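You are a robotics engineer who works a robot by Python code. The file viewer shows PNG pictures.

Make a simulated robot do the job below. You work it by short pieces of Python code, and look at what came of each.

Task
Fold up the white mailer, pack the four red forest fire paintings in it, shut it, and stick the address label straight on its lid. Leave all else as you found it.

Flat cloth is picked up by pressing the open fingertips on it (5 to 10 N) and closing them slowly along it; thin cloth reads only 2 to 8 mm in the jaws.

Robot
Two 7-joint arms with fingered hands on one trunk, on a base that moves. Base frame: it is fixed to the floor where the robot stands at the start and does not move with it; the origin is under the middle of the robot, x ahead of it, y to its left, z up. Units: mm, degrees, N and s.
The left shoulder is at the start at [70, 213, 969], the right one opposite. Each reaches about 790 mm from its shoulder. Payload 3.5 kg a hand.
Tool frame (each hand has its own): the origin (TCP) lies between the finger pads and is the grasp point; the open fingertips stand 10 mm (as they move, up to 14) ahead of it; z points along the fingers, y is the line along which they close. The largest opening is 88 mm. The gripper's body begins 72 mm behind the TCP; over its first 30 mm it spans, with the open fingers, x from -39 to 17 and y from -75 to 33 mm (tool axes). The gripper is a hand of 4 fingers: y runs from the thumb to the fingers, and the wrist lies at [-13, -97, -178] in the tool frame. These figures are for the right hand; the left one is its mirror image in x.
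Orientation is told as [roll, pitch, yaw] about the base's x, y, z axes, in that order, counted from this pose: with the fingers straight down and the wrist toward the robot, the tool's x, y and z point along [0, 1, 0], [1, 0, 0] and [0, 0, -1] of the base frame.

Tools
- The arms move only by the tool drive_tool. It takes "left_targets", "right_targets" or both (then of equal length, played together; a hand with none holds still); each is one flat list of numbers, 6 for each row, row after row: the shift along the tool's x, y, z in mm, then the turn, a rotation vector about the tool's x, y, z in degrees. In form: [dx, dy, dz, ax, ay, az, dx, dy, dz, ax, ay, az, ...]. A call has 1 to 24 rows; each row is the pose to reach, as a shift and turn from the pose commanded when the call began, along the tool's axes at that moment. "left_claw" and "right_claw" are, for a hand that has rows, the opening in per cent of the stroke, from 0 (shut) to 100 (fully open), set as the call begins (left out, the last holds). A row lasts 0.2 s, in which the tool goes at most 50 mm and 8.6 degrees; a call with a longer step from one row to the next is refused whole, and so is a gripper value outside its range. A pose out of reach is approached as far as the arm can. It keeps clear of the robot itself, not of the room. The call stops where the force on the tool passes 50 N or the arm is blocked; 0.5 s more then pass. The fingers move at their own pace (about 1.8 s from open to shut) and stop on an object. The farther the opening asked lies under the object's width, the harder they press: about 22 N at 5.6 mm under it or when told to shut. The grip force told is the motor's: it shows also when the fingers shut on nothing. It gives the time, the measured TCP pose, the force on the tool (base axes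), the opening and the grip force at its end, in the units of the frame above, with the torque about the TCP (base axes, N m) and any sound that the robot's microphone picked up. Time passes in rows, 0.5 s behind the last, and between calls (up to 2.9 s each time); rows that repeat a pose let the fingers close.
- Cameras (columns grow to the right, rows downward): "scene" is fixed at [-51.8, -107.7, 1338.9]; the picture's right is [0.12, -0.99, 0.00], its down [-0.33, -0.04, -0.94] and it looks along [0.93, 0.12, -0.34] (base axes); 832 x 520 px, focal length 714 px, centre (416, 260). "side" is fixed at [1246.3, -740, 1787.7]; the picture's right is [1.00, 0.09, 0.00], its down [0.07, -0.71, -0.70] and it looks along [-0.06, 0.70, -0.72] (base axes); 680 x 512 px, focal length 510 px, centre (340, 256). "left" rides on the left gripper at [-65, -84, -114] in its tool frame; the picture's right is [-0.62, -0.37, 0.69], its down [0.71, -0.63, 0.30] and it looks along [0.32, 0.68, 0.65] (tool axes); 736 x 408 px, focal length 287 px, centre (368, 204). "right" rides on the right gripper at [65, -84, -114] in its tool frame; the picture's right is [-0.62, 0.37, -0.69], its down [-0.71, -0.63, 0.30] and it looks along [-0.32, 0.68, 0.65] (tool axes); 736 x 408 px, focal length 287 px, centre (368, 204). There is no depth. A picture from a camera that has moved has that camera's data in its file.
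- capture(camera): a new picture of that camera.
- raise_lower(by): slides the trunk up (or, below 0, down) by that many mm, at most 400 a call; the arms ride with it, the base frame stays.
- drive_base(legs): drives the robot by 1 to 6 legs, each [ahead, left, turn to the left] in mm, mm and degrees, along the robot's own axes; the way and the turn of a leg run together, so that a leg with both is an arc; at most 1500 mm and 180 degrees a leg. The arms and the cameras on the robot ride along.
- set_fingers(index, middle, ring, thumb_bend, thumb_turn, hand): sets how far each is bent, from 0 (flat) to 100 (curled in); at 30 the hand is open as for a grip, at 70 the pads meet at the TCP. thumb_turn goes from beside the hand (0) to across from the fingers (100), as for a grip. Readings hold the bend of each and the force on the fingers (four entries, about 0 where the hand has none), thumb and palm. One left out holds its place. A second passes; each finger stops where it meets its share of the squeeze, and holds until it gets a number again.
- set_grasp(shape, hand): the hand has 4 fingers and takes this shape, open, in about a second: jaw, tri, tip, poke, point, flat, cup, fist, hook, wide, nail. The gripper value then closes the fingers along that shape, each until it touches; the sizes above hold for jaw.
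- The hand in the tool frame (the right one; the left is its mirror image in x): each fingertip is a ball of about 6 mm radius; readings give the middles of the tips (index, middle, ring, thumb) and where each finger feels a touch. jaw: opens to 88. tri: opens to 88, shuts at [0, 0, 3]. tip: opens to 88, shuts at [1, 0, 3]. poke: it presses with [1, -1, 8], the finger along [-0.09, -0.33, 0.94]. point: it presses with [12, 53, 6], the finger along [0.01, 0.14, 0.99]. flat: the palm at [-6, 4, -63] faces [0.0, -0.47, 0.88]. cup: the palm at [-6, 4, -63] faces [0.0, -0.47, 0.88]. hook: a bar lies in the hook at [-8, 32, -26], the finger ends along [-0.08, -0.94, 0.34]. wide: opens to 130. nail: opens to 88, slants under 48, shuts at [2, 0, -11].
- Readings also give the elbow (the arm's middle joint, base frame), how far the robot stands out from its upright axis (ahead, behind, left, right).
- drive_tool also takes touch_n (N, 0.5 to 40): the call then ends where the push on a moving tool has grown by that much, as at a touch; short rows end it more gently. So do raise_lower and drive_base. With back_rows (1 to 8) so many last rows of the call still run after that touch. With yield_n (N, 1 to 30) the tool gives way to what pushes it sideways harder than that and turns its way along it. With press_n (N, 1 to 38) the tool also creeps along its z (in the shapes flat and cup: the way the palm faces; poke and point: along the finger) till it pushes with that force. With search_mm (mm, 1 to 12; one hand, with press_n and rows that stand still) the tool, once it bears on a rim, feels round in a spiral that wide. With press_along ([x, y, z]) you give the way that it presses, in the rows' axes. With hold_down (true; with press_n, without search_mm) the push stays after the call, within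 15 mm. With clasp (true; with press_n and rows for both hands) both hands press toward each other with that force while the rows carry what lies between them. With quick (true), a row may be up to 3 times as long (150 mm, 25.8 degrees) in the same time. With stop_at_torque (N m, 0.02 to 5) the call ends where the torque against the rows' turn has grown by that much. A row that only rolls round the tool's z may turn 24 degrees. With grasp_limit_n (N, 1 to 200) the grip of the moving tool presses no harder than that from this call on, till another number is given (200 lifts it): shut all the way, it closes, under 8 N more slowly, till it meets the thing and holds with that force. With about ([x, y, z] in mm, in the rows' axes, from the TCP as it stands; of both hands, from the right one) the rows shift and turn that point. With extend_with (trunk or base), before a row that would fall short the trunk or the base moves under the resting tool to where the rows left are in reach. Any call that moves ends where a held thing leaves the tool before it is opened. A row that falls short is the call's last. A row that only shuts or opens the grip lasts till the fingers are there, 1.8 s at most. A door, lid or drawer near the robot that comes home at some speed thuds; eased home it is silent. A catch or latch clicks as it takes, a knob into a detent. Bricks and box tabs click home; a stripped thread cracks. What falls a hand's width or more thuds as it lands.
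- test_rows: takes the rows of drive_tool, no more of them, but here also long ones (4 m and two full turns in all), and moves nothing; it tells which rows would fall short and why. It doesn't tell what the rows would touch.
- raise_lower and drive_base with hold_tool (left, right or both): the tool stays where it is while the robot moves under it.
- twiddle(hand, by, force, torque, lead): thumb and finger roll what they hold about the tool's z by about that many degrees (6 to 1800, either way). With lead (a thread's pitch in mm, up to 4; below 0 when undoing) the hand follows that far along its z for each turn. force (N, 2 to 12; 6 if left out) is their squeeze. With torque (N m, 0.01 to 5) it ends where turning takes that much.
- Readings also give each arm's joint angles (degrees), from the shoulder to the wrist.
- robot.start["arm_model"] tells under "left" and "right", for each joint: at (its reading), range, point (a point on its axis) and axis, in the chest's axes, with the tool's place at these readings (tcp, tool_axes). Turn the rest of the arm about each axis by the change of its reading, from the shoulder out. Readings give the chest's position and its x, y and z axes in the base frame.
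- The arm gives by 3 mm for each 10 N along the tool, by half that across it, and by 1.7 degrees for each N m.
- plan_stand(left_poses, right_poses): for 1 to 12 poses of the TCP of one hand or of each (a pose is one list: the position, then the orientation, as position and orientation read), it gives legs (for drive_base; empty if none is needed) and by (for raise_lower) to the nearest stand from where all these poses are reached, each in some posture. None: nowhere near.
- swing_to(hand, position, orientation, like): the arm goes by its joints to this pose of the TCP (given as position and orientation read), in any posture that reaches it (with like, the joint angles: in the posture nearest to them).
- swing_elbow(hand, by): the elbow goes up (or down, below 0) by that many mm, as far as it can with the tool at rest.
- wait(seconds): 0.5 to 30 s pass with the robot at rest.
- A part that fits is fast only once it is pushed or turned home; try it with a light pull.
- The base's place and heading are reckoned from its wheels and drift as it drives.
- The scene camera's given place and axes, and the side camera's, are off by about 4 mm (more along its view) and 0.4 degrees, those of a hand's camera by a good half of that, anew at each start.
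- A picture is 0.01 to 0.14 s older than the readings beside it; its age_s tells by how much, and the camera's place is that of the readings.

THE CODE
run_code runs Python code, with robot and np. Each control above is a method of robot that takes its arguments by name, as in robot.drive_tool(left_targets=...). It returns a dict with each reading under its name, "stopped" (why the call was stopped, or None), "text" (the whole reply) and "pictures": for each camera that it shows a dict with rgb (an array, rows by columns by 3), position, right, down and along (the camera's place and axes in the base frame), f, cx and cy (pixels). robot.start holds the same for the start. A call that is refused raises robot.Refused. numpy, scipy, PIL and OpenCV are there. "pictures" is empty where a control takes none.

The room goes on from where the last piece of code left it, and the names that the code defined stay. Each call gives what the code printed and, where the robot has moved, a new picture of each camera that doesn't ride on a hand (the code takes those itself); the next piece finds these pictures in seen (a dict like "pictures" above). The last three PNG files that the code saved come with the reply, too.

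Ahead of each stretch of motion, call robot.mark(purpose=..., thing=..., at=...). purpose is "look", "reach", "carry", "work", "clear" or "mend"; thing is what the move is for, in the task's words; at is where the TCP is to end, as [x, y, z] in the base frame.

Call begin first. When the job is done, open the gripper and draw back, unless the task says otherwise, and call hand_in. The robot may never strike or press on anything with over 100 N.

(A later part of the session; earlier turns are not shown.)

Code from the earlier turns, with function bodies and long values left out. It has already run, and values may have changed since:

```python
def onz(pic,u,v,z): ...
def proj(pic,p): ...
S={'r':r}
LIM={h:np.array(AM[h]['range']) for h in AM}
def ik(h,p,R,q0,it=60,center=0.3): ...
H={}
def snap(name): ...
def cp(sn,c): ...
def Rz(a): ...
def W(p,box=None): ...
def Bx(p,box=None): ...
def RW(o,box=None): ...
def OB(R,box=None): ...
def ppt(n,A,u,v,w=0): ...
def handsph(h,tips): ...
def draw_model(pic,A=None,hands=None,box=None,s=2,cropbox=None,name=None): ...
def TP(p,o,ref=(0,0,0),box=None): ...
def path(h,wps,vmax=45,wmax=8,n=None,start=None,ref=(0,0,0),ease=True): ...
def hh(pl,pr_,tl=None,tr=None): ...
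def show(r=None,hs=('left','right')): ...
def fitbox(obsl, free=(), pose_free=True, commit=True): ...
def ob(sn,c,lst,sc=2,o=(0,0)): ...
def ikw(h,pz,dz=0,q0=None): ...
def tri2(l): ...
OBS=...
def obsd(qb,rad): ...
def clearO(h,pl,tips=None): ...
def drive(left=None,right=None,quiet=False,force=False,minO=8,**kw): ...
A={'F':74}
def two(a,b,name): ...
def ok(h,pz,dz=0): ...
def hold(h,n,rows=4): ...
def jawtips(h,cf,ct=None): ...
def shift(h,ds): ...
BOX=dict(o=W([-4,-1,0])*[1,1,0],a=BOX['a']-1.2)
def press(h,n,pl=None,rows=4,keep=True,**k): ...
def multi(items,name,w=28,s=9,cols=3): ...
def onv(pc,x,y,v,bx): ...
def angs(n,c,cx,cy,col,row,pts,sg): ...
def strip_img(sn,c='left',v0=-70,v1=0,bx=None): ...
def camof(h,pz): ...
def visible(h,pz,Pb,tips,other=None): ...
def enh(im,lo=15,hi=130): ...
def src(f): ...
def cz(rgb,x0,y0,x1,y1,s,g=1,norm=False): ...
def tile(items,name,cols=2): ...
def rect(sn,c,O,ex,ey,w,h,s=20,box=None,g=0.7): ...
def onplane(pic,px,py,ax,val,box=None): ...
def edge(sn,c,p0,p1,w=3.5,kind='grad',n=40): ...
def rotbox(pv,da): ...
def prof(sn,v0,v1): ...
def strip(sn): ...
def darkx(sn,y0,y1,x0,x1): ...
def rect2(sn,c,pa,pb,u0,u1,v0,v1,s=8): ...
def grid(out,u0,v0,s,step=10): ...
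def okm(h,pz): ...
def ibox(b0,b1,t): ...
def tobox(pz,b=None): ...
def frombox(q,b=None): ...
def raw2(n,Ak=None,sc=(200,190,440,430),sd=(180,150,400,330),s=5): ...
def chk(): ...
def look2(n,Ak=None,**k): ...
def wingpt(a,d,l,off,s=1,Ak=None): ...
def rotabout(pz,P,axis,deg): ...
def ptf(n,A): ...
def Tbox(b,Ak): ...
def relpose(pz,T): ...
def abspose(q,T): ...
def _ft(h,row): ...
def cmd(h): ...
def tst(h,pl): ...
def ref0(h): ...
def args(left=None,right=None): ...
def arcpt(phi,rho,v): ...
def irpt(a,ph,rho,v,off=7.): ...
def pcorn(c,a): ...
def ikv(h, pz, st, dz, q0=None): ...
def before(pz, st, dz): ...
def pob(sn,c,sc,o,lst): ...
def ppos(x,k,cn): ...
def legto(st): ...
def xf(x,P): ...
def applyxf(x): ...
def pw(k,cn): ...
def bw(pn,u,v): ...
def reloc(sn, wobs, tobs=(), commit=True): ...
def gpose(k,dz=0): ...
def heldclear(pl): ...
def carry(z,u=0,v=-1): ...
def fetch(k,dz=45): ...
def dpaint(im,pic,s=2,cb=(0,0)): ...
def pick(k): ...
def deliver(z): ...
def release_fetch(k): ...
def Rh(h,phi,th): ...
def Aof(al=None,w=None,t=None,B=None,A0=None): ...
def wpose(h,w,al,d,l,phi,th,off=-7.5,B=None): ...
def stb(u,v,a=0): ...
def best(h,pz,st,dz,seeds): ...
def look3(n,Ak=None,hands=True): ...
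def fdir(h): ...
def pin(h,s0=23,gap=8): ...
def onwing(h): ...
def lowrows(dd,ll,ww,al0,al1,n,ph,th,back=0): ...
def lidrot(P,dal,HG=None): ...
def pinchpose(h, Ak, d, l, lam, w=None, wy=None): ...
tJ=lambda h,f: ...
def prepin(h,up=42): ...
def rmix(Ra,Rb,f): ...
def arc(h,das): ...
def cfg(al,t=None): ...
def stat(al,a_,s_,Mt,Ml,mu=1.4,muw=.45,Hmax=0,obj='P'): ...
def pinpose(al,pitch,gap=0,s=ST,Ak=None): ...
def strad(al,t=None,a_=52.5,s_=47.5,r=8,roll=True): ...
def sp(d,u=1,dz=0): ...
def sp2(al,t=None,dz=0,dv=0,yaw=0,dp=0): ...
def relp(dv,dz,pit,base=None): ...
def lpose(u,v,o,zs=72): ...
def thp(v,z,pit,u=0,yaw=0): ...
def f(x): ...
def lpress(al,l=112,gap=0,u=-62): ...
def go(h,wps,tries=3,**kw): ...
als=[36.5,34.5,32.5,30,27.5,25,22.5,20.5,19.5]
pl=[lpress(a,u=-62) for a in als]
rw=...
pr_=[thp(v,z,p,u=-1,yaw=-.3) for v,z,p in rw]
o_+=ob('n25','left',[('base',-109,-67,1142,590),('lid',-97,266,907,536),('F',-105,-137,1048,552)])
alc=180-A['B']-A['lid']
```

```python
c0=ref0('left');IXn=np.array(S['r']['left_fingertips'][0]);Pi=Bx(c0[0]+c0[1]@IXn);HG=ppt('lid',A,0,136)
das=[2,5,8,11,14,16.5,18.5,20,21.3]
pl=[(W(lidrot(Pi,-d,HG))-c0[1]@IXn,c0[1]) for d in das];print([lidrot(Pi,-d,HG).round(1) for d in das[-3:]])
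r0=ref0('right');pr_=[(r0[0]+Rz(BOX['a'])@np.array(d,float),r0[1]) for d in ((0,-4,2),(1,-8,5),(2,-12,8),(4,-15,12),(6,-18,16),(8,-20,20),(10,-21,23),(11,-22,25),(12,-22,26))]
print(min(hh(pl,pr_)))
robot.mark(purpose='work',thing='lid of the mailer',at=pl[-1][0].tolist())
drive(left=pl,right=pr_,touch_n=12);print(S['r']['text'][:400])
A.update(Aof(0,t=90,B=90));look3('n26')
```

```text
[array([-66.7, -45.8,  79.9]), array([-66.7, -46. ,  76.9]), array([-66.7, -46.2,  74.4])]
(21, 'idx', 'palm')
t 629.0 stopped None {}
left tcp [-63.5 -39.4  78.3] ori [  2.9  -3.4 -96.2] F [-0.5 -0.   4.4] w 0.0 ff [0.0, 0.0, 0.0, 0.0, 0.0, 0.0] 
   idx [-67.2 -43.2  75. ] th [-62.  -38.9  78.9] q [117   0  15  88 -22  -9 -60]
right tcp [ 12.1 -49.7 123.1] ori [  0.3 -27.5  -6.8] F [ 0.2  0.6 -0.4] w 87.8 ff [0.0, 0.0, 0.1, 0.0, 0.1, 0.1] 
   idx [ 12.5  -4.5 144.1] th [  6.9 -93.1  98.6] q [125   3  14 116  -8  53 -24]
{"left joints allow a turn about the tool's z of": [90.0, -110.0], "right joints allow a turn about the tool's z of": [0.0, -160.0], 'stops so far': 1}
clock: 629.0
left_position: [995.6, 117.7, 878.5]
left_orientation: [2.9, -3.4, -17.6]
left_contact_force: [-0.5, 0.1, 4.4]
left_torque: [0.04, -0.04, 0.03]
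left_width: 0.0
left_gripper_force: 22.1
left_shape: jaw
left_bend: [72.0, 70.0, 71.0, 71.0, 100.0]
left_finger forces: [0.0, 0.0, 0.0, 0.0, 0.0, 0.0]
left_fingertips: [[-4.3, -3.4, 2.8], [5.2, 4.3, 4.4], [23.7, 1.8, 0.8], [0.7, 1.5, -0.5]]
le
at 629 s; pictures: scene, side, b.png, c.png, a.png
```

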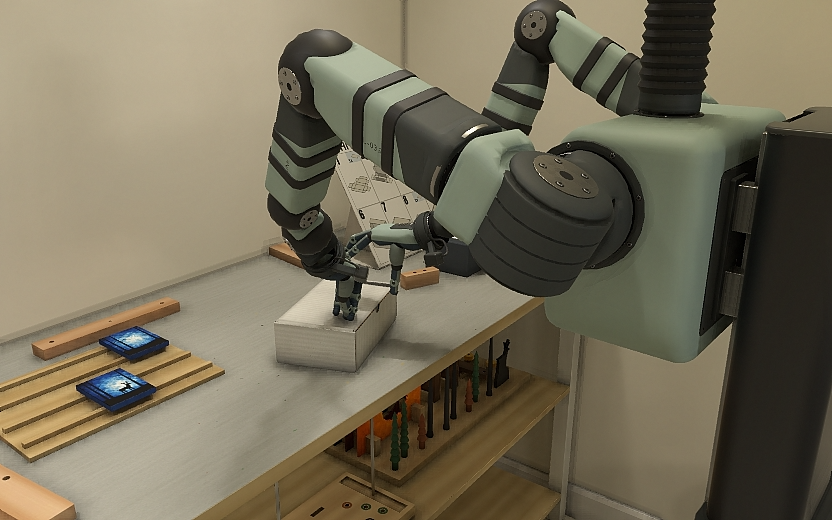

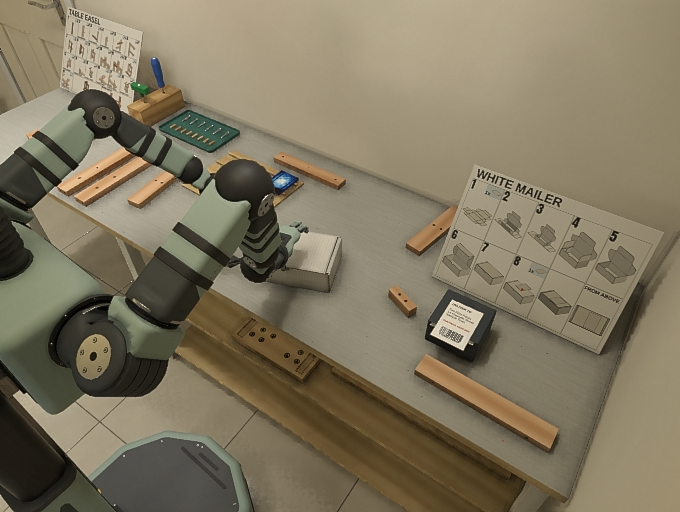

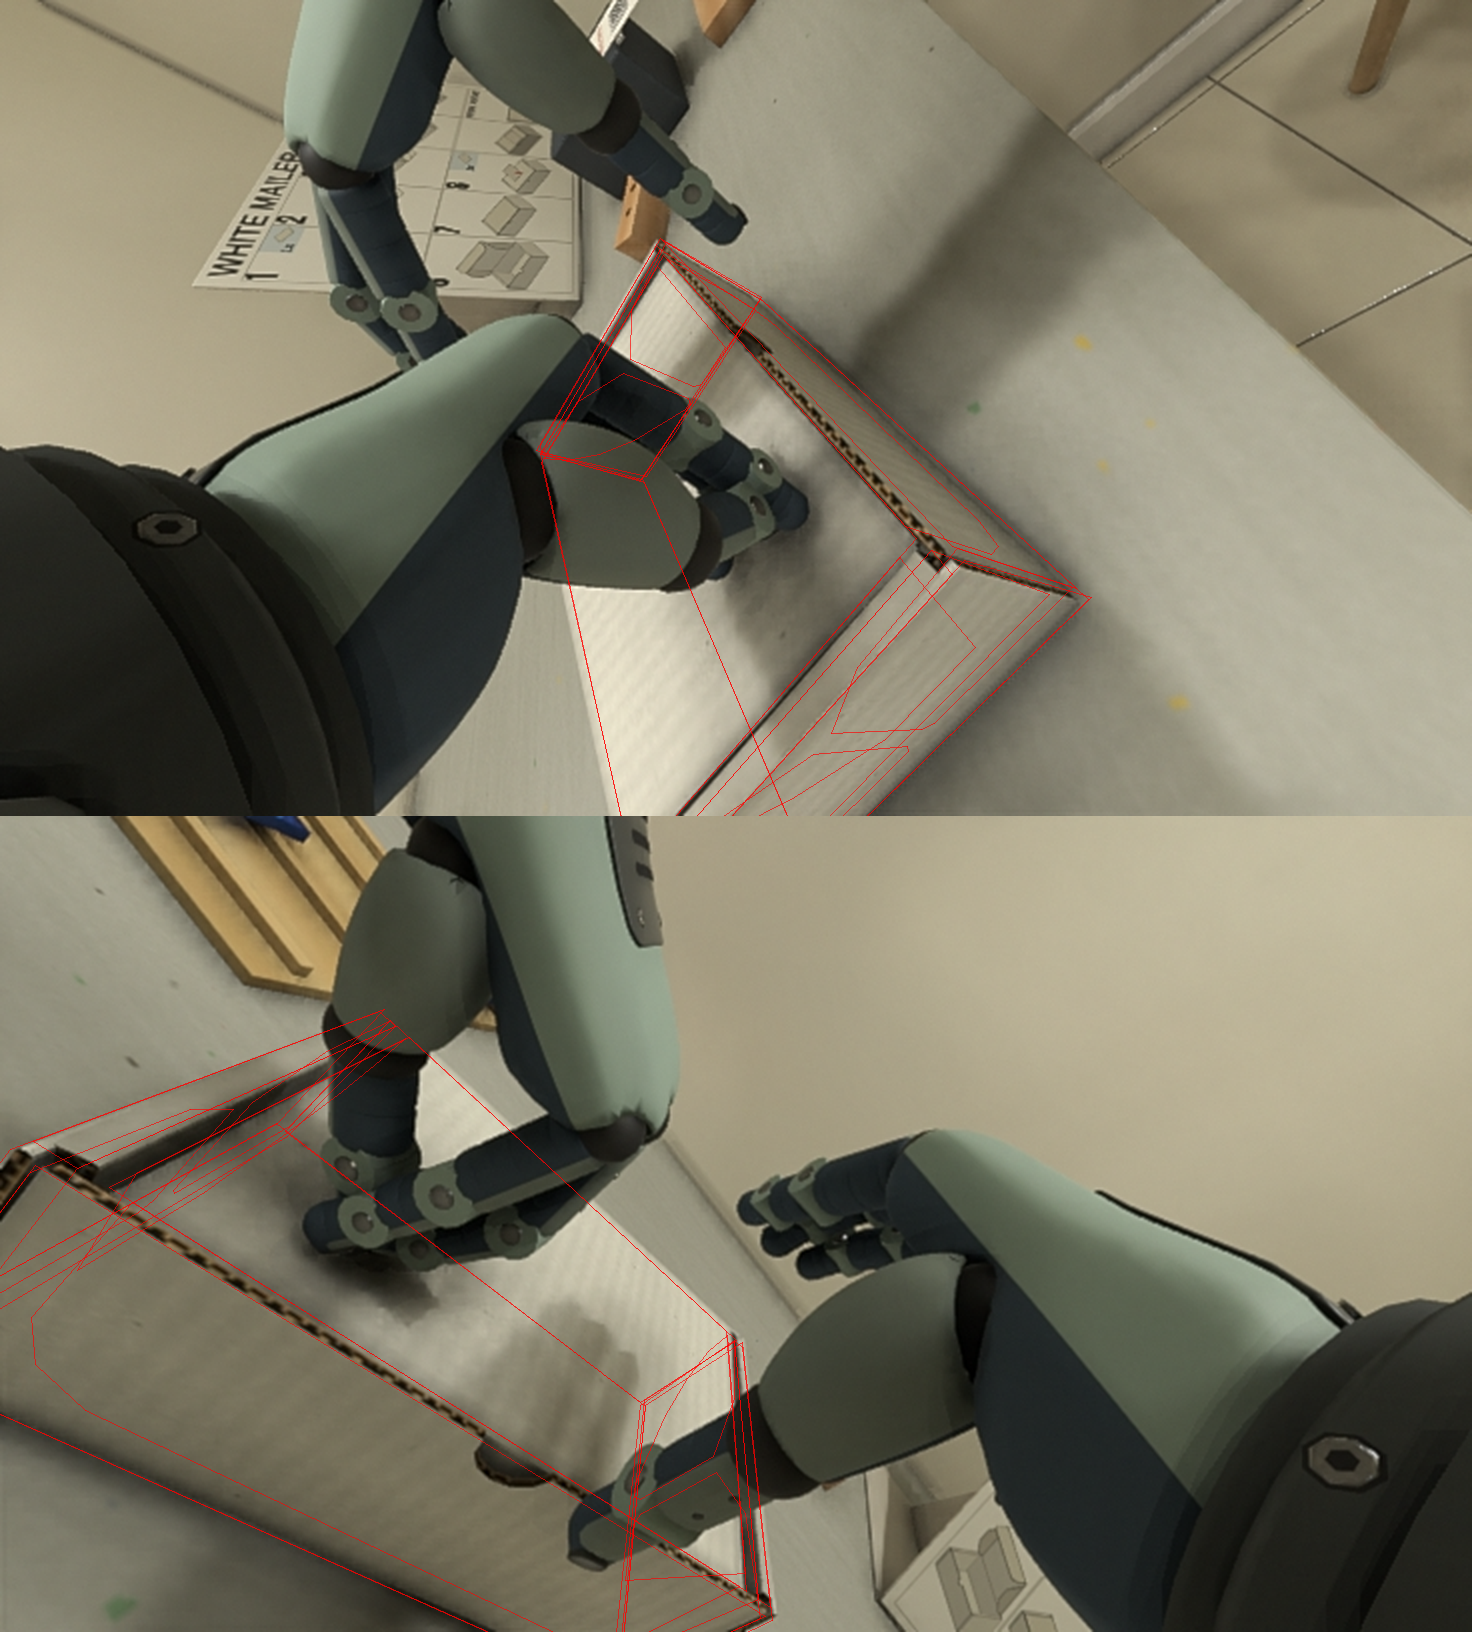

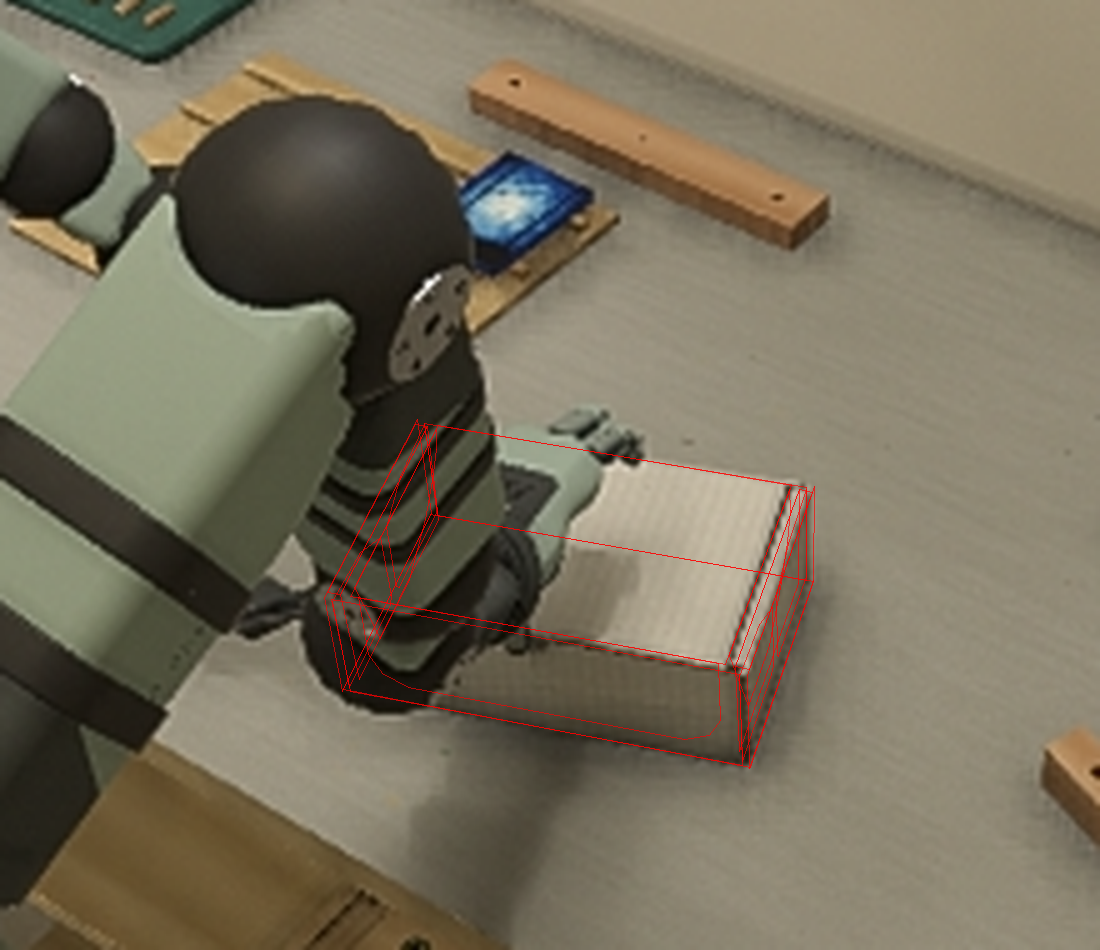

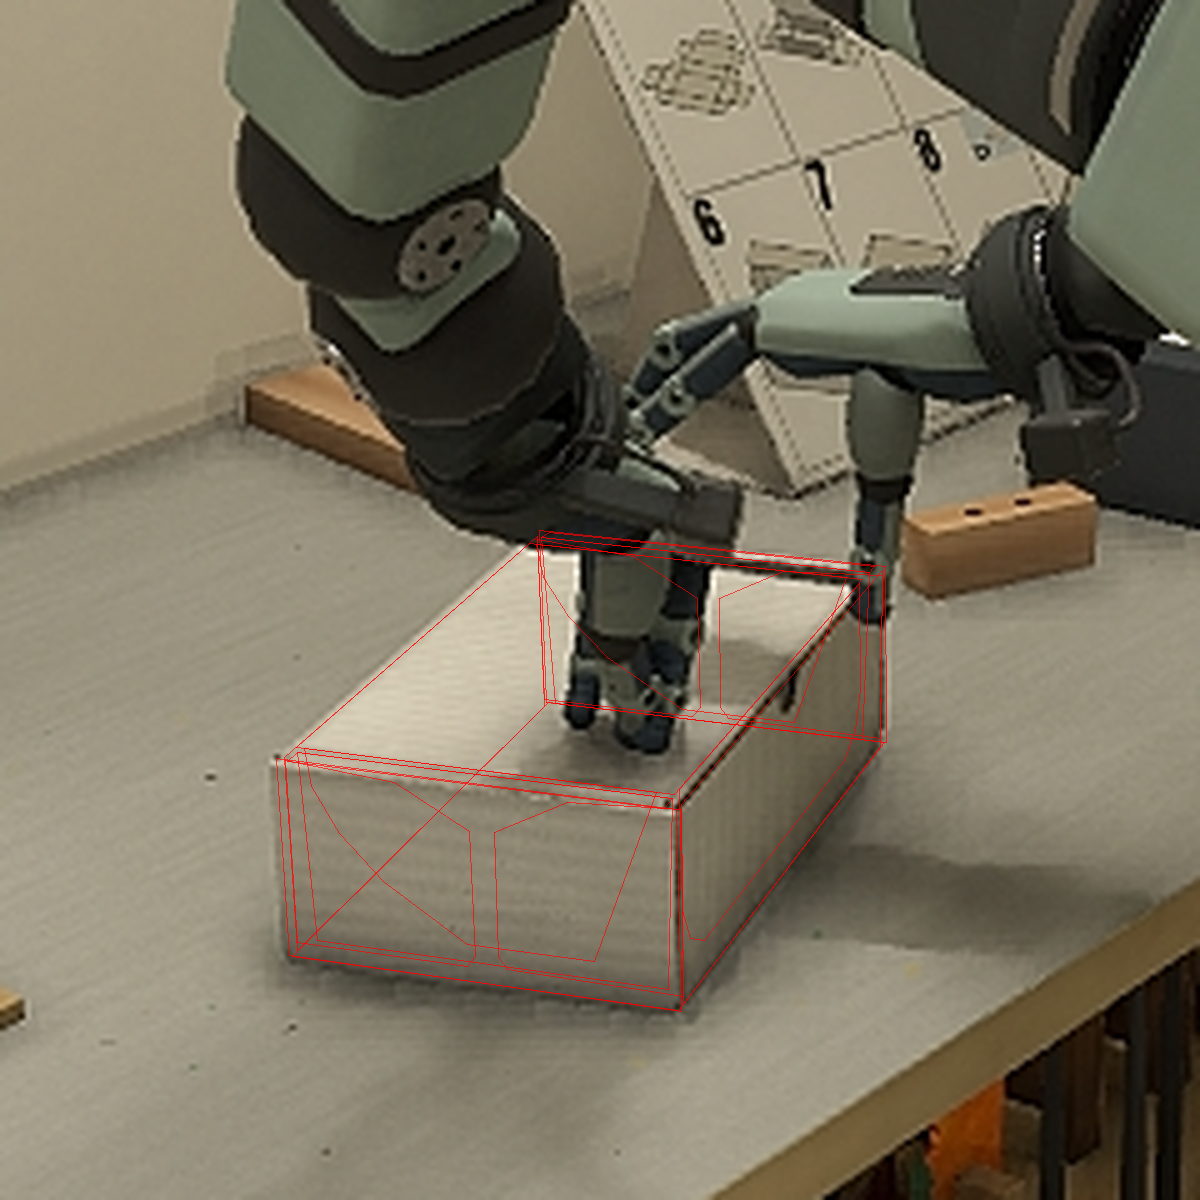

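```python
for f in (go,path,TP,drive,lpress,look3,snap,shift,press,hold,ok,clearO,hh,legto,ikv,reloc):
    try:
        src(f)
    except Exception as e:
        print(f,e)
show(S['r'],['left','right']) if True else None
```

```text
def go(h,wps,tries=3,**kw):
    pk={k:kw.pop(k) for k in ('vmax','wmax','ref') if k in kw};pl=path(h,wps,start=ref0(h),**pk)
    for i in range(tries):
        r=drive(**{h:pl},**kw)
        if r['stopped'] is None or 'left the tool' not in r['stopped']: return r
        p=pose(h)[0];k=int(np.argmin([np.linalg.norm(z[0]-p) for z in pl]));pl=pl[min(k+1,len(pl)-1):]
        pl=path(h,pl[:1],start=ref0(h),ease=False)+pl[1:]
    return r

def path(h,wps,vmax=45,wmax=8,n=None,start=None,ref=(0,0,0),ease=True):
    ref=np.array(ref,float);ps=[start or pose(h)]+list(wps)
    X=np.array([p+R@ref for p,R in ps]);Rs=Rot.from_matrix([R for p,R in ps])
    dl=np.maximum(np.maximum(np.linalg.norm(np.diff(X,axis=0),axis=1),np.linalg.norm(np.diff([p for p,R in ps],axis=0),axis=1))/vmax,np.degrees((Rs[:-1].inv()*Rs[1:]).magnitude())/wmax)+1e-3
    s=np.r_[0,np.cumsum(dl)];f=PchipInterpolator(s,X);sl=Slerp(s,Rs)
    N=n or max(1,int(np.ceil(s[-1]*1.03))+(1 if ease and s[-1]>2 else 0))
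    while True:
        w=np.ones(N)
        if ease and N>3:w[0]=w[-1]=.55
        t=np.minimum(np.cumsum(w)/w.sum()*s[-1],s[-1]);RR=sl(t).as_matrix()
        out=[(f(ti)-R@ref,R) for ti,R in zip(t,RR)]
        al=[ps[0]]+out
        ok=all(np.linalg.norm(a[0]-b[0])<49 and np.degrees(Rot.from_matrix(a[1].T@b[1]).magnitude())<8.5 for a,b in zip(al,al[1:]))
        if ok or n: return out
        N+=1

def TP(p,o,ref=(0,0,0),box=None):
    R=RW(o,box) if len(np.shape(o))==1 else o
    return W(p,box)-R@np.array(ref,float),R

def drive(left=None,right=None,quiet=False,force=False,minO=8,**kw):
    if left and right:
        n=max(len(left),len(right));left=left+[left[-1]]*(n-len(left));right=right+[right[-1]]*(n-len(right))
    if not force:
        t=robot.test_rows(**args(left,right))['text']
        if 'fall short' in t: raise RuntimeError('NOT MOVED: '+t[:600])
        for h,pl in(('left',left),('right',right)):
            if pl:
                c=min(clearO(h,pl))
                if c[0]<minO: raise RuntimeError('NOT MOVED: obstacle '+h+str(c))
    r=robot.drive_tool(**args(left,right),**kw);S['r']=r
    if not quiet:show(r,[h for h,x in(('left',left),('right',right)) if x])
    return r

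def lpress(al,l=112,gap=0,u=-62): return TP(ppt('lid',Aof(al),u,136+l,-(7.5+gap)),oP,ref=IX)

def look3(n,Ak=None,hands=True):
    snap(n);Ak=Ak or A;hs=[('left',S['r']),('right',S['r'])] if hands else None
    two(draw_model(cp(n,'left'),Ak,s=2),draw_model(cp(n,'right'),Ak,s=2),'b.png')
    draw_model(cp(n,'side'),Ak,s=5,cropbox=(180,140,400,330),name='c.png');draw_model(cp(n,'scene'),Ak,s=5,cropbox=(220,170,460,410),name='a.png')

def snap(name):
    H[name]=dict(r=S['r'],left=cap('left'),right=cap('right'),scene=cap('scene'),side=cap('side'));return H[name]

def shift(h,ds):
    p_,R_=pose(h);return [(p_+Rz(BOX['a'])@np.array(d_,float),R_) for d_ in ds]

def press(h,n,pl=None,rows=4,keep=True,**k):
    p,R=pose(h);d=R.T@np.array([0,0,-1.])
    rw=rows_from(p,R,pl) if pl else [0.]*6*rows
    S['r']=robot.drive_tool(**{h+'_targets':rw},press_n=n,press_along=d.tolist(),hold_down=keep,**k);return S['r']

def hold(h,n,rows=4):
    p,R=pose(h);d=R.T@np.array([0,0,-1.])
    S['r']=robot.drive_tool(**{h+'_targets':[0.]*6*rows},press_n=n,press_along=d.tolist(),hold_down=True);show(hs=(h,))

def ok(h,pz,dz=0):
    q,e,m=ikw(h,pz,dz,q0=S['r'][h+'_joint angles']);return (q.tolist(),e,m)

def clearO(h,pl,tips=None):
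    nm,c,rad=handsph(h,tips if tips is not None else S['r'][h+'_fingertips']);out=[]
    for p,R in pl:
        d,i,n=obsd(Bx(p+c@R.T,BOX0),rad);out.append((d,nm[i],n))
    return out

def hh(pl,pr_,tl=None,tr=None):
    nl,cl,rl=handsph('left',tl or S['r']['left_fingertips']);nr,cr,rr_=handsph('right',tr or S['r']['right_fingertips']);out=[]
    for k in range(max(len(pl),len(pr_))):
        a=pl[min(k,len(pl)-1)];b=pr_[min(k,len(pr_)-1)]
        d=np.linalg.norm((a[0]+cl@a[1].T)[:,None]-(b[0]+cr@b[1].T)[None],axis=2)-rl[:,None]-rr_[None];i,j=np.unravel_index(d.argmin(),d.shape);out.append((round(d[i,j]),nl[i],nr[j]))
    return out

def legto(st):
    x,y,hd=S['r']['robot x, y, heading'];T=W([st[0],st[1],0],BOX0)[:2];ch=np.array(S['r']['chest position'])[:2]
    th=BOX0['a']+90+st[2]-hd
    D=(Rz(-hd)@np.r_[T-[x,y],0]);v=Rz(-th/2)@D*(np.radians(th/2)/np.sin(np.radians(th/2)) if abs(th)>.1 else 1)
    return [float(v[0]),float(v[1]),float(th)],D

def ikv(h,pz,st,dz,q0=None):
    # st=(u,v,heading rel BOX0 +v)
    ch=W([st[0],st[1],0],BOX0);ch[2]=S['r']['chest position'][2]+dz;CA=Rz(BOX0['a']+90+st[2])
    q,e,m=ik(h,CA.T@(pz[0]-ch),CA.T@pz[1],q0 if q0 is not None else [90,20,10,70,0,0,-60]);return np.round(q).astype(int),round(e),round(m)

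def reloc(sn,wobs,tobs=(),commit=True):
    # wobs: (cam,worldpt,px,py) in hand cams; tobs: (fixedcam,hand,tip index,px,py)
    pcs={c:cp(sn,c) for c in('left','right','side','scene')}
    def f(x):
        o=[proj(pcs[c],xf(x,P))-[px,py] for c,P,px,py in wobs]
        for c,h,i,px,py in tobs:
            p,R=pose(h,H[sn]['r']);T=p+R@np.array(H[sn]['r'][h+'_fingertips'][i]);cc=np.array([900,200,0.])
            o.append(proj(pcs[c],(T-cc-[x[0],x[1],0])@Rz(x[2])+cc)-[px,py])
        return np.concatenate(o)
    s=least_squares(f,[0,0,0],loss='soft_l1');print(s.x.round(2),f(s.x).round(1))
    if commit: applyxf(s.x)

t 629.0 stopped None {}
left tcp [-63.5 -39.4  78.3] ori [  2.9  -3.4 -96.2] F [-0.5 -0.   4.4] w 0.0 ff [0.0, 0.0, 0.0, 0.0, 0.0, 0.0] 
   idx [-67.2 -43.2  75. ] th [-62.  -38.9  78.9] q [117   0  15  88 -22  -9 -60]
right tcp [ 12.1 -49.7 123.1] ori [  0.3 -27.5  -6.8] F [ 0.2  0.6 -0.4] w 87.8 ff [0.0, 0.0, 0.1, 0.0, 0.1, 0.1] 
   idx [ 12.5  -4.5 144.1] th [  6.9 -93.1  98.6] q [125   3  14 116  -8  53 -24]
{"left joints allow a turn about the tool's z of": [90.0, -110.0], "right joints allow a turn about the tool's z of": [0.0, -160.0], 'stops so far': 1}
at 629 s; pictures: none, as the robot has not moved
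```

```python
look3('o0')
print(S['r']['text'])
print(OBS)
```

```text
clock: 629.0
left_position: [995.6, 117.7, 878.5]
left_orientation: [2.9, -3.4, -17.6]
left_contact_force: [-0.5, 0.1, 4.4]
left_torque: [0.04, -0.04, 0.03]
left_width: 0.0
left_gripper_force: 22.1
left_shape: jaw
left_bend: [72.0, 70.0, 71.0, 71.0, 100.0]
left_finger forces: [0.0, 0.0, 0.0, 0.0, 0.0, 0.0]
left_fingertips: [[-4.3, -3.4, 2.8], [5.2, 4.3, 4.4], [23.7, 1.8, 0.8], [0.7, 1.5, -0.5]]
left_joint angles: [117.2, -0.3, 15.4, 88.5, -22.2, -8.8, -60.2]
left_elbow: [719.3, 83.9, 1277.7]
right_position: [1067.7, 92.7, 923.3]
right_orientation: [0.3, -27.5, 71.8]
right_contact_force: [0.3, 0.6, -0.4]
right_torque: [-0.04, 0.0, 0.01]
right_width: 87.8
right_gripper_force: 0.0
right_shape: jaw
right_bend: [30.0, 30.0, 30.0, 30.0, 97.0]
right_finger forces: [0.0, 0.0, 0.1, 0.0, 0.1, 0.1]
right_fingertips: [[5.0, 49.6, 2.1], [-9.2, 49.6, 3.7], [-23.1, 51.3, -0.1], [0.0, -50.1, 1.5]]
right_joint angles: [124.9, 3.0, 13.9, 116.5, -8.5, 52.8, -23.8]
right_elbow: [1049.5, -177.3, 1312.7]
left joints allow a turn about the tool's z of: [90.0, -110.0]
right joints allow a turn about the tool's z of: [0.0, -160.0]
trunk travel left (down, up): [-731.0, 109.0]
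robot x, y, heading: [679.3, -311.3, 54.1]
stands out: [615.0, 265.0, 267.0, 277.0]
chest position: [681.7, -311.0, 1165.3]
chest axes: [[0.5872, 0.8094, -0.0032], [-0.8095, 0.5872, 0.0001], [0.002, 0.0025, 1.0]]
stops so far: 1
{'block': [236.6, 90.8, -26.3, 41, 12.5, 31], 'disp': [385, 64, -2, 62, 73, 77], 'bar1': [205, 385, 78, 112, 26, 24], 'bar2': [500, -55, -5, 155, 26, 24], 'rack': [-405, 275, -4, 160, 122, 24], 'sheet': [480, 290, -4, 225, 85, 60], 'sheet2': [480, 345, -4, 225, 100, 320]}
at 629 s; pictures: b.png, c.png, a.png
```

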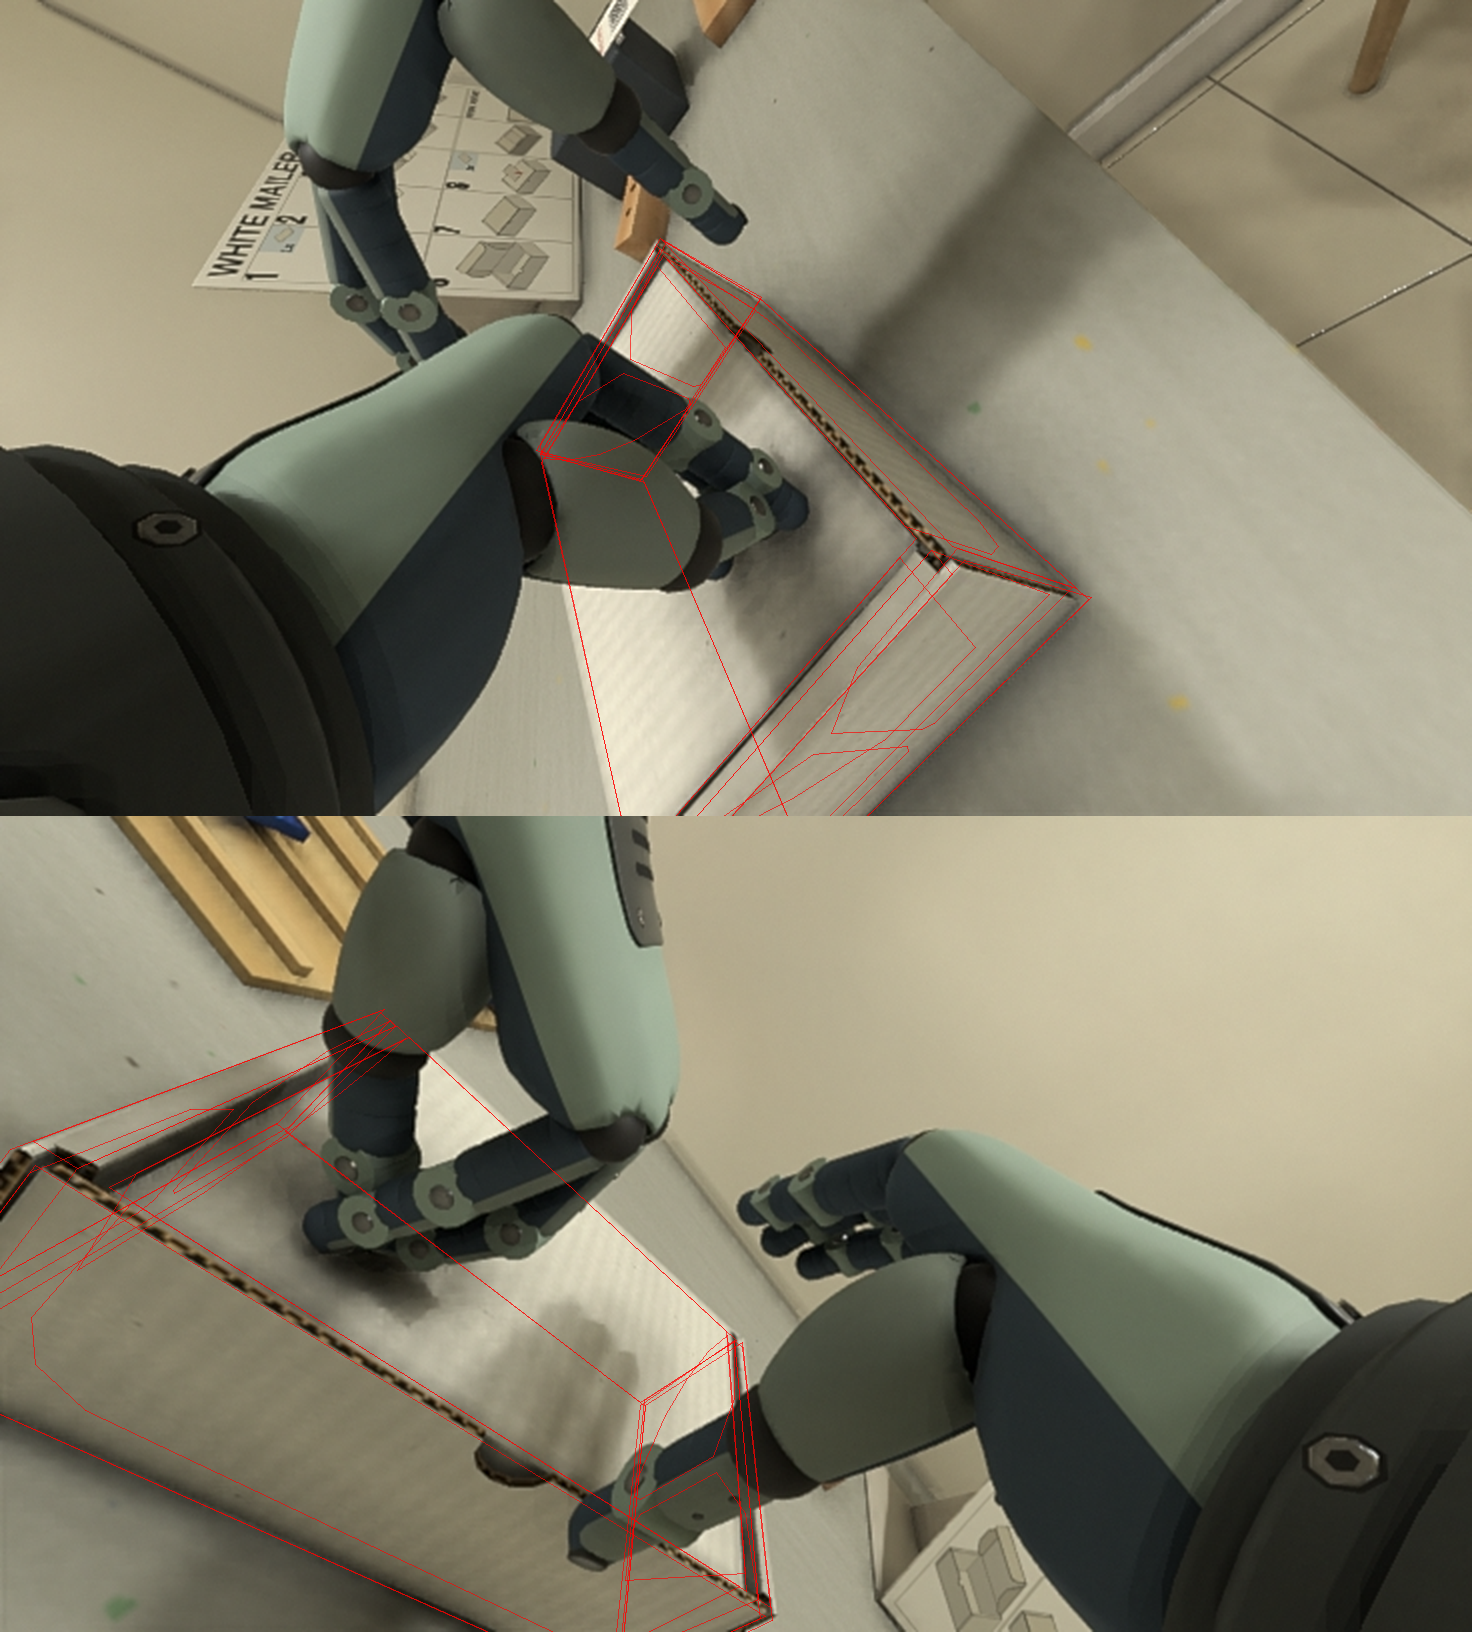

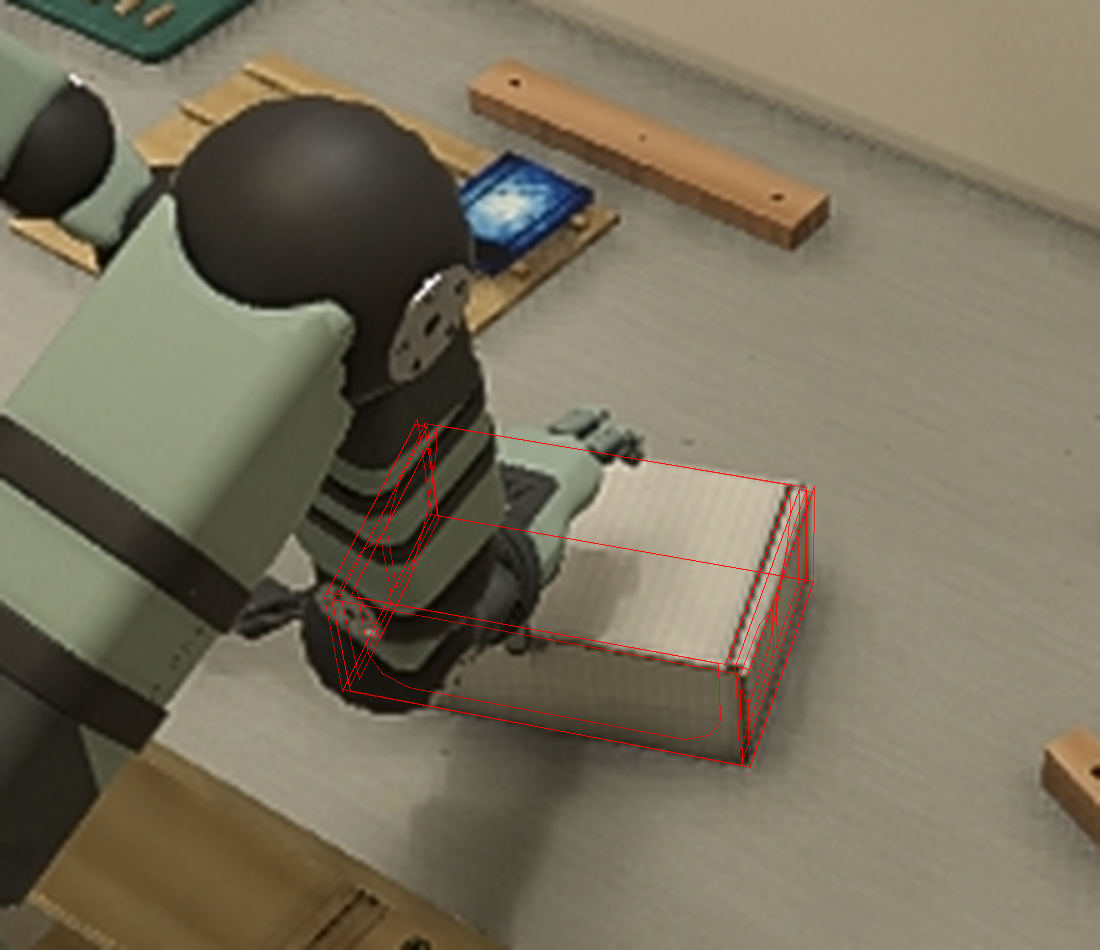

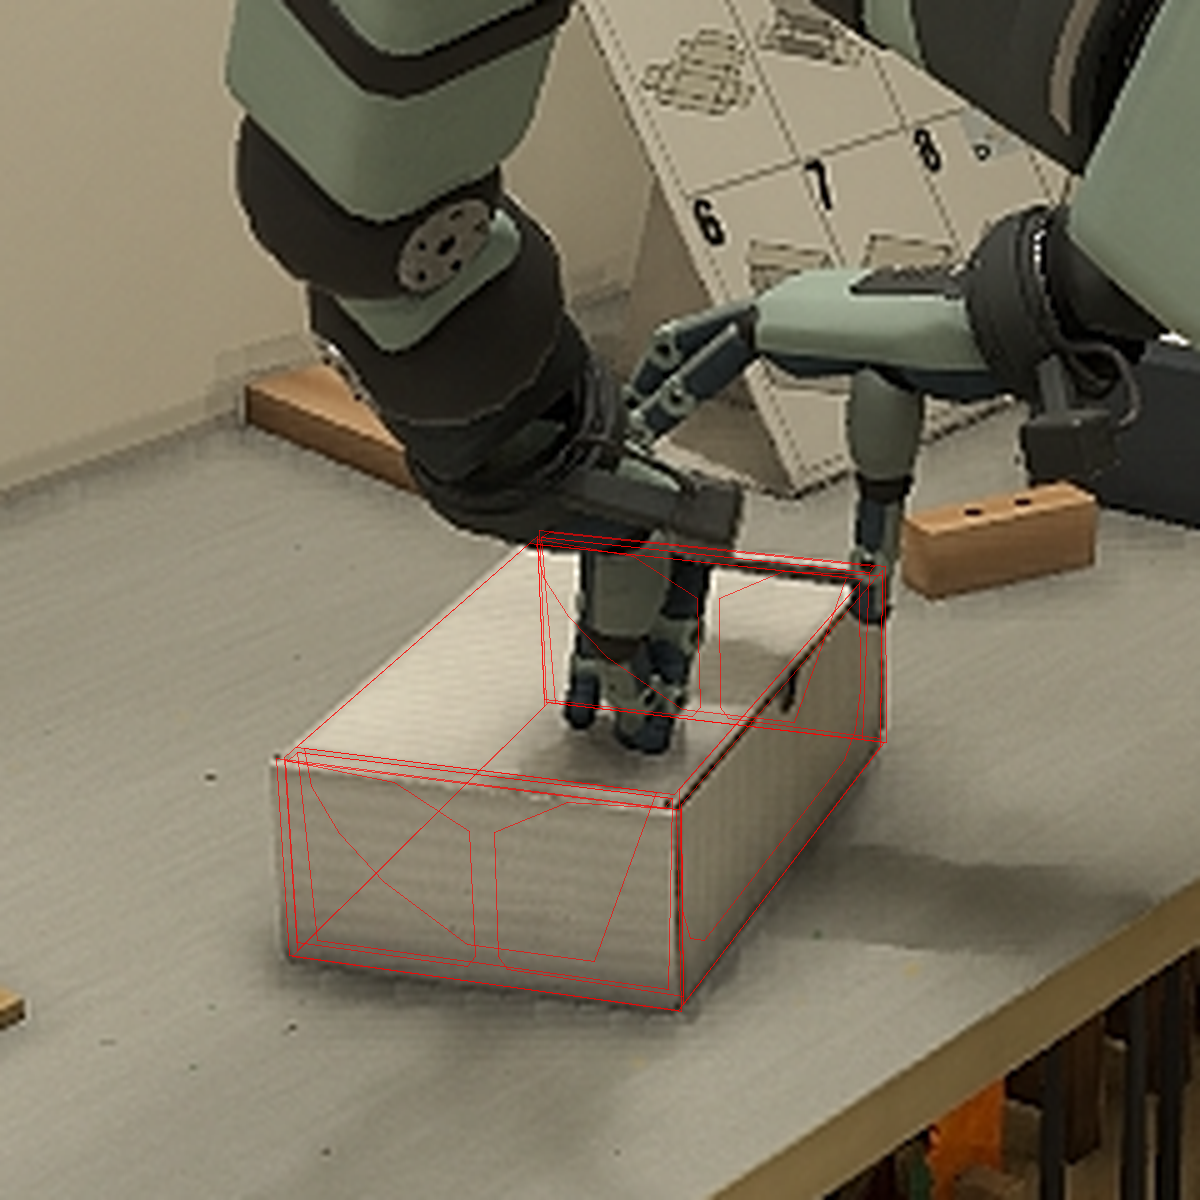

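```python
from PIL import Image
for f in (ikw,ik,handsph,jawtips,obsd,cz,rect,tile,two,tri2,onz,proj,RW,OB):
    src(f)
print(LIM);print(list(H.keys()))
Image.fromarray(cp('o0','side')['rgb']).resize((1360,1024),Image.LANCZOS).save('a.png')
Image.fromarray(cp('o0','scene')['rgb']).resize((1664,1040),Image.LANCZOS).save('b.png')
```

```text
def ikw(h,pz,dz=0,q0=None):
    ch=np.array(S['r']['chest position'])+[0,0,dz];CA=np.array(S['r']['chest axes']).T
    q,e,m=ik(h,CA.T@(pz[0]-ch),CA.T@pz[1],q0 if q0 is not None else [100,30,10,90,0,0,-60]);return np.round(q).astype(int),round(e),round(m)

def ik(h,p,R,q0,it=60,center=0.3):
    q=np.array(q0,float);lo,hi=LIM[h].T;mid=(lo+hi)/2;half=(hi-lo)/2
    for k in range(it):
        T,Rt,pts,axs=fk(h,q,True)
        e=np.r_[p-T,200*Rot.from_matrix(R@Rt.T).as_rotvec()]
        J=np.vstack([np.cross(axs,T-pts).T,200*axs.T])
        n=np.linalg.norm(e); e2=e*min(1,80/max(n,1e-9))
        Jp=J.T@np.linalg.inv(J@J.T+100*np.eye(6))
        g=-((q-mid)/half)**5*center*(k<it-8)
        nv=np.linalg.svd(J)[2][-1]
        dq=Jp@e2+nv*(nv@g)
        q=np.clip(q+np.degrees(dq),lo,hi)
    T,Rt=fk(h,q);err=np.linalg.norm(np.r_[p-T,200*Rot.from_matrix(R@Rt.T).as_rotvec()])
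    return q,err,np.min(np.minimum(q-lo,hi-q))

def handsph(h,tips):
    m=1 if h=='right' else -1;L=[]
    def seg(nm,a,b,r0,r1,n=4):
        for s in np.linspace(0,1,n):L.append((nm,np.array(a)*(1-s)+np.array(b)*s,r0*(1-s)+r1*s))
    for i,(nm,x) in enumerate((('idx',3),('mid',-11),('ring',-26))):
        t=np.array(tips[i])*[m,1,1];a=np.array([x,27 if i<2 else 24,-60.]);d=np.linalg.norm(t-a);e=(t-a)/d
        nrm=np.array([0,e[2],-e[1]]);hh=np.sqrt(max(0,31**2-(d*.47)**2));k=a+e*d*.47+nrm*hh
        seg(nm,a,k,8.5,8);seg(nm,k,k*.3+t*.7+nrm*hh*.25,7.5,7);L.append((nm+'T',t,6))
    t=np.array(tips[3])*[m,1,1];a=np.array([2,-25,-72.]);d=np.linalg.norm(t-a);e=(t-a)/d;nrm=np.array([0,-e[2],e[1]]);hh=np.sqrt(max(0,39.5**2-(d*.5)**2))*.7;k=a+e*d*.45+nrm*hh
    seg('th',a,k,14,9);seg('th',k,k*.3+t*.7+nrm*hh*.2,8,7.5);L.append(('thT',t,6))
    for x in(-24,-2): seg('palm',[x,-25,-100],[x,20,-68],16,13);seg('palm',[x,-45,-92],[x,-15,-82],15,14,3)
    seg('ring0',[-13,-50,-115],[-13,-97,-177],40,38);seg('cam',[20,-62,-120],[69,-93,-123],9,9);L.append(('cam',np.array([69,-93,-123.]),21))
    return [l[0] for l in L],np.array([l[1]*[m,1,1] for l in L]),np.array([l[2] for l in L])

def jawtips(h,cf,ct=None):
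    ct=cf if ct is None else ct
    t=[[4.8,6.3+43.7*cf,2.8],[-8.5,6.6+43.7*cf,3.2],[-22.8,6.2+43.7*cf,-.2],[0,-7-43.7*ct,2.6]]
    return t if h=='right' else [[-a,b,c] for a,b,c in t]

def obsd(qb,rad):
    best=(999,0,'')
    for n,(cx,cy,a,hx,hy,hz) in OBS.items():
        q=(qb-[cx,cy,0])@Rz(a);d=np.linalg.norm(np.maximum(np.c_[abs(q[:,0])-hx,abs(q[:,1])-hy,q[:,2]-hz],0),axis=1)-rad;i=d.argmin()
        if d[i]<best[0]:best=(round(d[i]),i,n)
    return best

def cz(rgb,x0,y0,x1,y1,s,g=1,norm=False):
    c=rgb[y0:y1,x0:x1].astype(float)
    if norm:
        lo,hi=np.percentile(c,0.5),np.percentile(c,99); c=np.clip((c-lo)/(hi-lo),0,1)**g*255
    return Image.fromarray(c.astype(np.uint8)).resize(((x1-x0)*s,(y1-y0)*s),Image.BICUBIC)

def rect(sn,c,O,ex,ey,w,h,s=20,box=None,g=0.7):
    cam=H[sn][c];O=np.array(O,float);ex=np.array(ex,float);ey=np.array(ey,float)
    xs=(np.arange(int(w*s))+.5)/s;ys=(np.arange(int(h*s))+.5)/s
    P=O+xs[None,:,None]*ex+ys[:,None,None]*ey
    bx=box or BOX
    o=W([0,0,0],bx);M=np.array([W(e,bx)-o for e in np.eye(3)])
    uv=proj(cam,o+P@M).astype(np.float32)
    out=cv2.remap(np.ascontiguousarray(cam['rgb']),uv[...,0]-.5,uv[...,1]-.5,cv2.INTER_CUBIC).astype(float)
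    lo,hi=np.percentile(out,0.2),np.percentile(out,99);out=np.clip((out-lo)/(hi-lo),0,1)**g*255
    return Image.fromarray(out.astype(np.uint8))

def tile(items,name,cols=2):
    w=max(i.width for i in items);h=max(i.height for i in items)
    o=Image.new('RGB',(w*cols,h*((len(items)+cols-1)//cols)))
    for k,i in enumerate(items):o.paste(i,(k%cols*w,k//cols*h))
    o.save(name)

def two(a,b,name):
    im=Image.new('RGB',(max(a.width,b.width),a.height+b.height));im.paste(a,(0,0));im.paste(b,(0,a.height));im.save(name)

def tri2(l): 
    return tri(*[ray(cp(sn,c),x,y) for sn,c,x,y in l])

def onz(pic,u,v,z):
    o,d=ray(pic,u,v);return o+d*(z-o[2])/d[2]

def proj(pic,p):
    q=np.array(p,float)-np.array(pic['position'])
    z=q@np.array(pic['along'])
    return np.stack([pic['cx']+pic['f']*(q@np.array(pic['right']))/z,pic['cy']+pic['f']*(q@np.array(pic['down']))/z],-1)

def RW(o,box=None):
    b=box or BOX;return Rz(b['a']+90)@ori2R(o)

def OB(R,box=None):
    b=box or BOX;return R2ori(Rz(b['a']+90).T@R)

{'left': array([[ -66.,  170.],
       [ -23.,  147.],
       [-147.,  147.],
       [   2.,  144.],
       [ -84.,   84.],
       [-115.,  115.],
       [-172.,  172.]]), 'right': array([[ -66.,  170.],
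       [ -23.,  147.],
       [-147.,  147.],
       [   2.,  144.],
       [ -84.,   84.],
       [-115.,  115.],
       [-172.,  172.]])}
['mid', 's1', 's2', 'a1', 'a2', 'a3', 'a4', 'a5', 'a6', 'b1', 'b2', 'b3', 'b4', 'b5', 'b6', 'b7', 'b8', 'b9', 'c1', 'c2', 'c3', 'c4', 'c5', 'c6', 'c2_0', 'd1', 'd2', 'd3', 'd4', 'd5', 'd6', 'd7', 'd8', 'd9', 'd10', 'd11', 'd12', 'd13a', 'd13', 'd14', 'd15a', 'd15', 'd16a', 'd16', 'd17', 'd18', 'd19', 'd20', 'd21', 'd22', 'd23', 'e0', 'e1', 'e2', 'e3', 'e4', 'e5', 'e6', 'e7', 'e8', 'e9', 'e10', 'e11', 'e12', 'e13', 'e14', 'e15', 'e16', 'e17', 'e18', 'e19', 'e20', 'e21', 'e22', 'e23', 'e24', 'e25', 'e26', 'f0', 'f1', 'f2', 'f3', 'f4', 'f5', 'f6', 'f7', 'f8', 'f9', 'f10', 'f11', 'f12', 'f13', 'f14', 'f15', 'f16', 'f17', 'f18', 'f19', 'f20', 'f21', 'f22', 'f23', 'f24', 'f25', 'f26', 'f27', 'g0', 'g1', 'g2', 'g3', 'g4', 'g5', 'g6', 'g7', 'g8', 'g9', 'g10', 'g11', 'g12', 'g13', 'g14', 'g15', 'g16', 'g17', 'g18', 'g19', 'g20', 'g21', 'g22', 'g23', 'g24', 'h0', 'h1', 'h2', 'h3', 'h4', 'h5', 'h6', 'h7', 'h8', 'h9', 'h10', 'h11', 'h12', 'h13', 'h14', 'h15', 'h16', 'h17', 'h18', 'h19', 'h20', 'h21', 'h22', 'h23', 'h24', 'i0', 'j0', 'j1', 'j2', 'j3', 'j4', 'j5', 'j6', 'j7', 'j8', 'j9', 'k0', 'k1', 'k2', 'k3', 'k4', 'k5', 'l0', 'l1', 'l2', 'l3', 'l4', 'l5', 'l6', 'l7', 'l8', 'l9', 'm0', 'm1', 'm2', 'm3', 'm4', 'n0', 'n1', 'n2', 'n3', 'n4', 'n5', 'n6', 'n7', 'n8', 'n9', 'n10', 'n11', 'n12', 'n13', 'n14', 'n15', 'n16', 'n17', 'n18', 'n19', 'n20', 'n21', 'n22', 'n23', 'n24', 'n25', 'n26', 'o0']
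at 629 s; pictures: a.png, b.png
```

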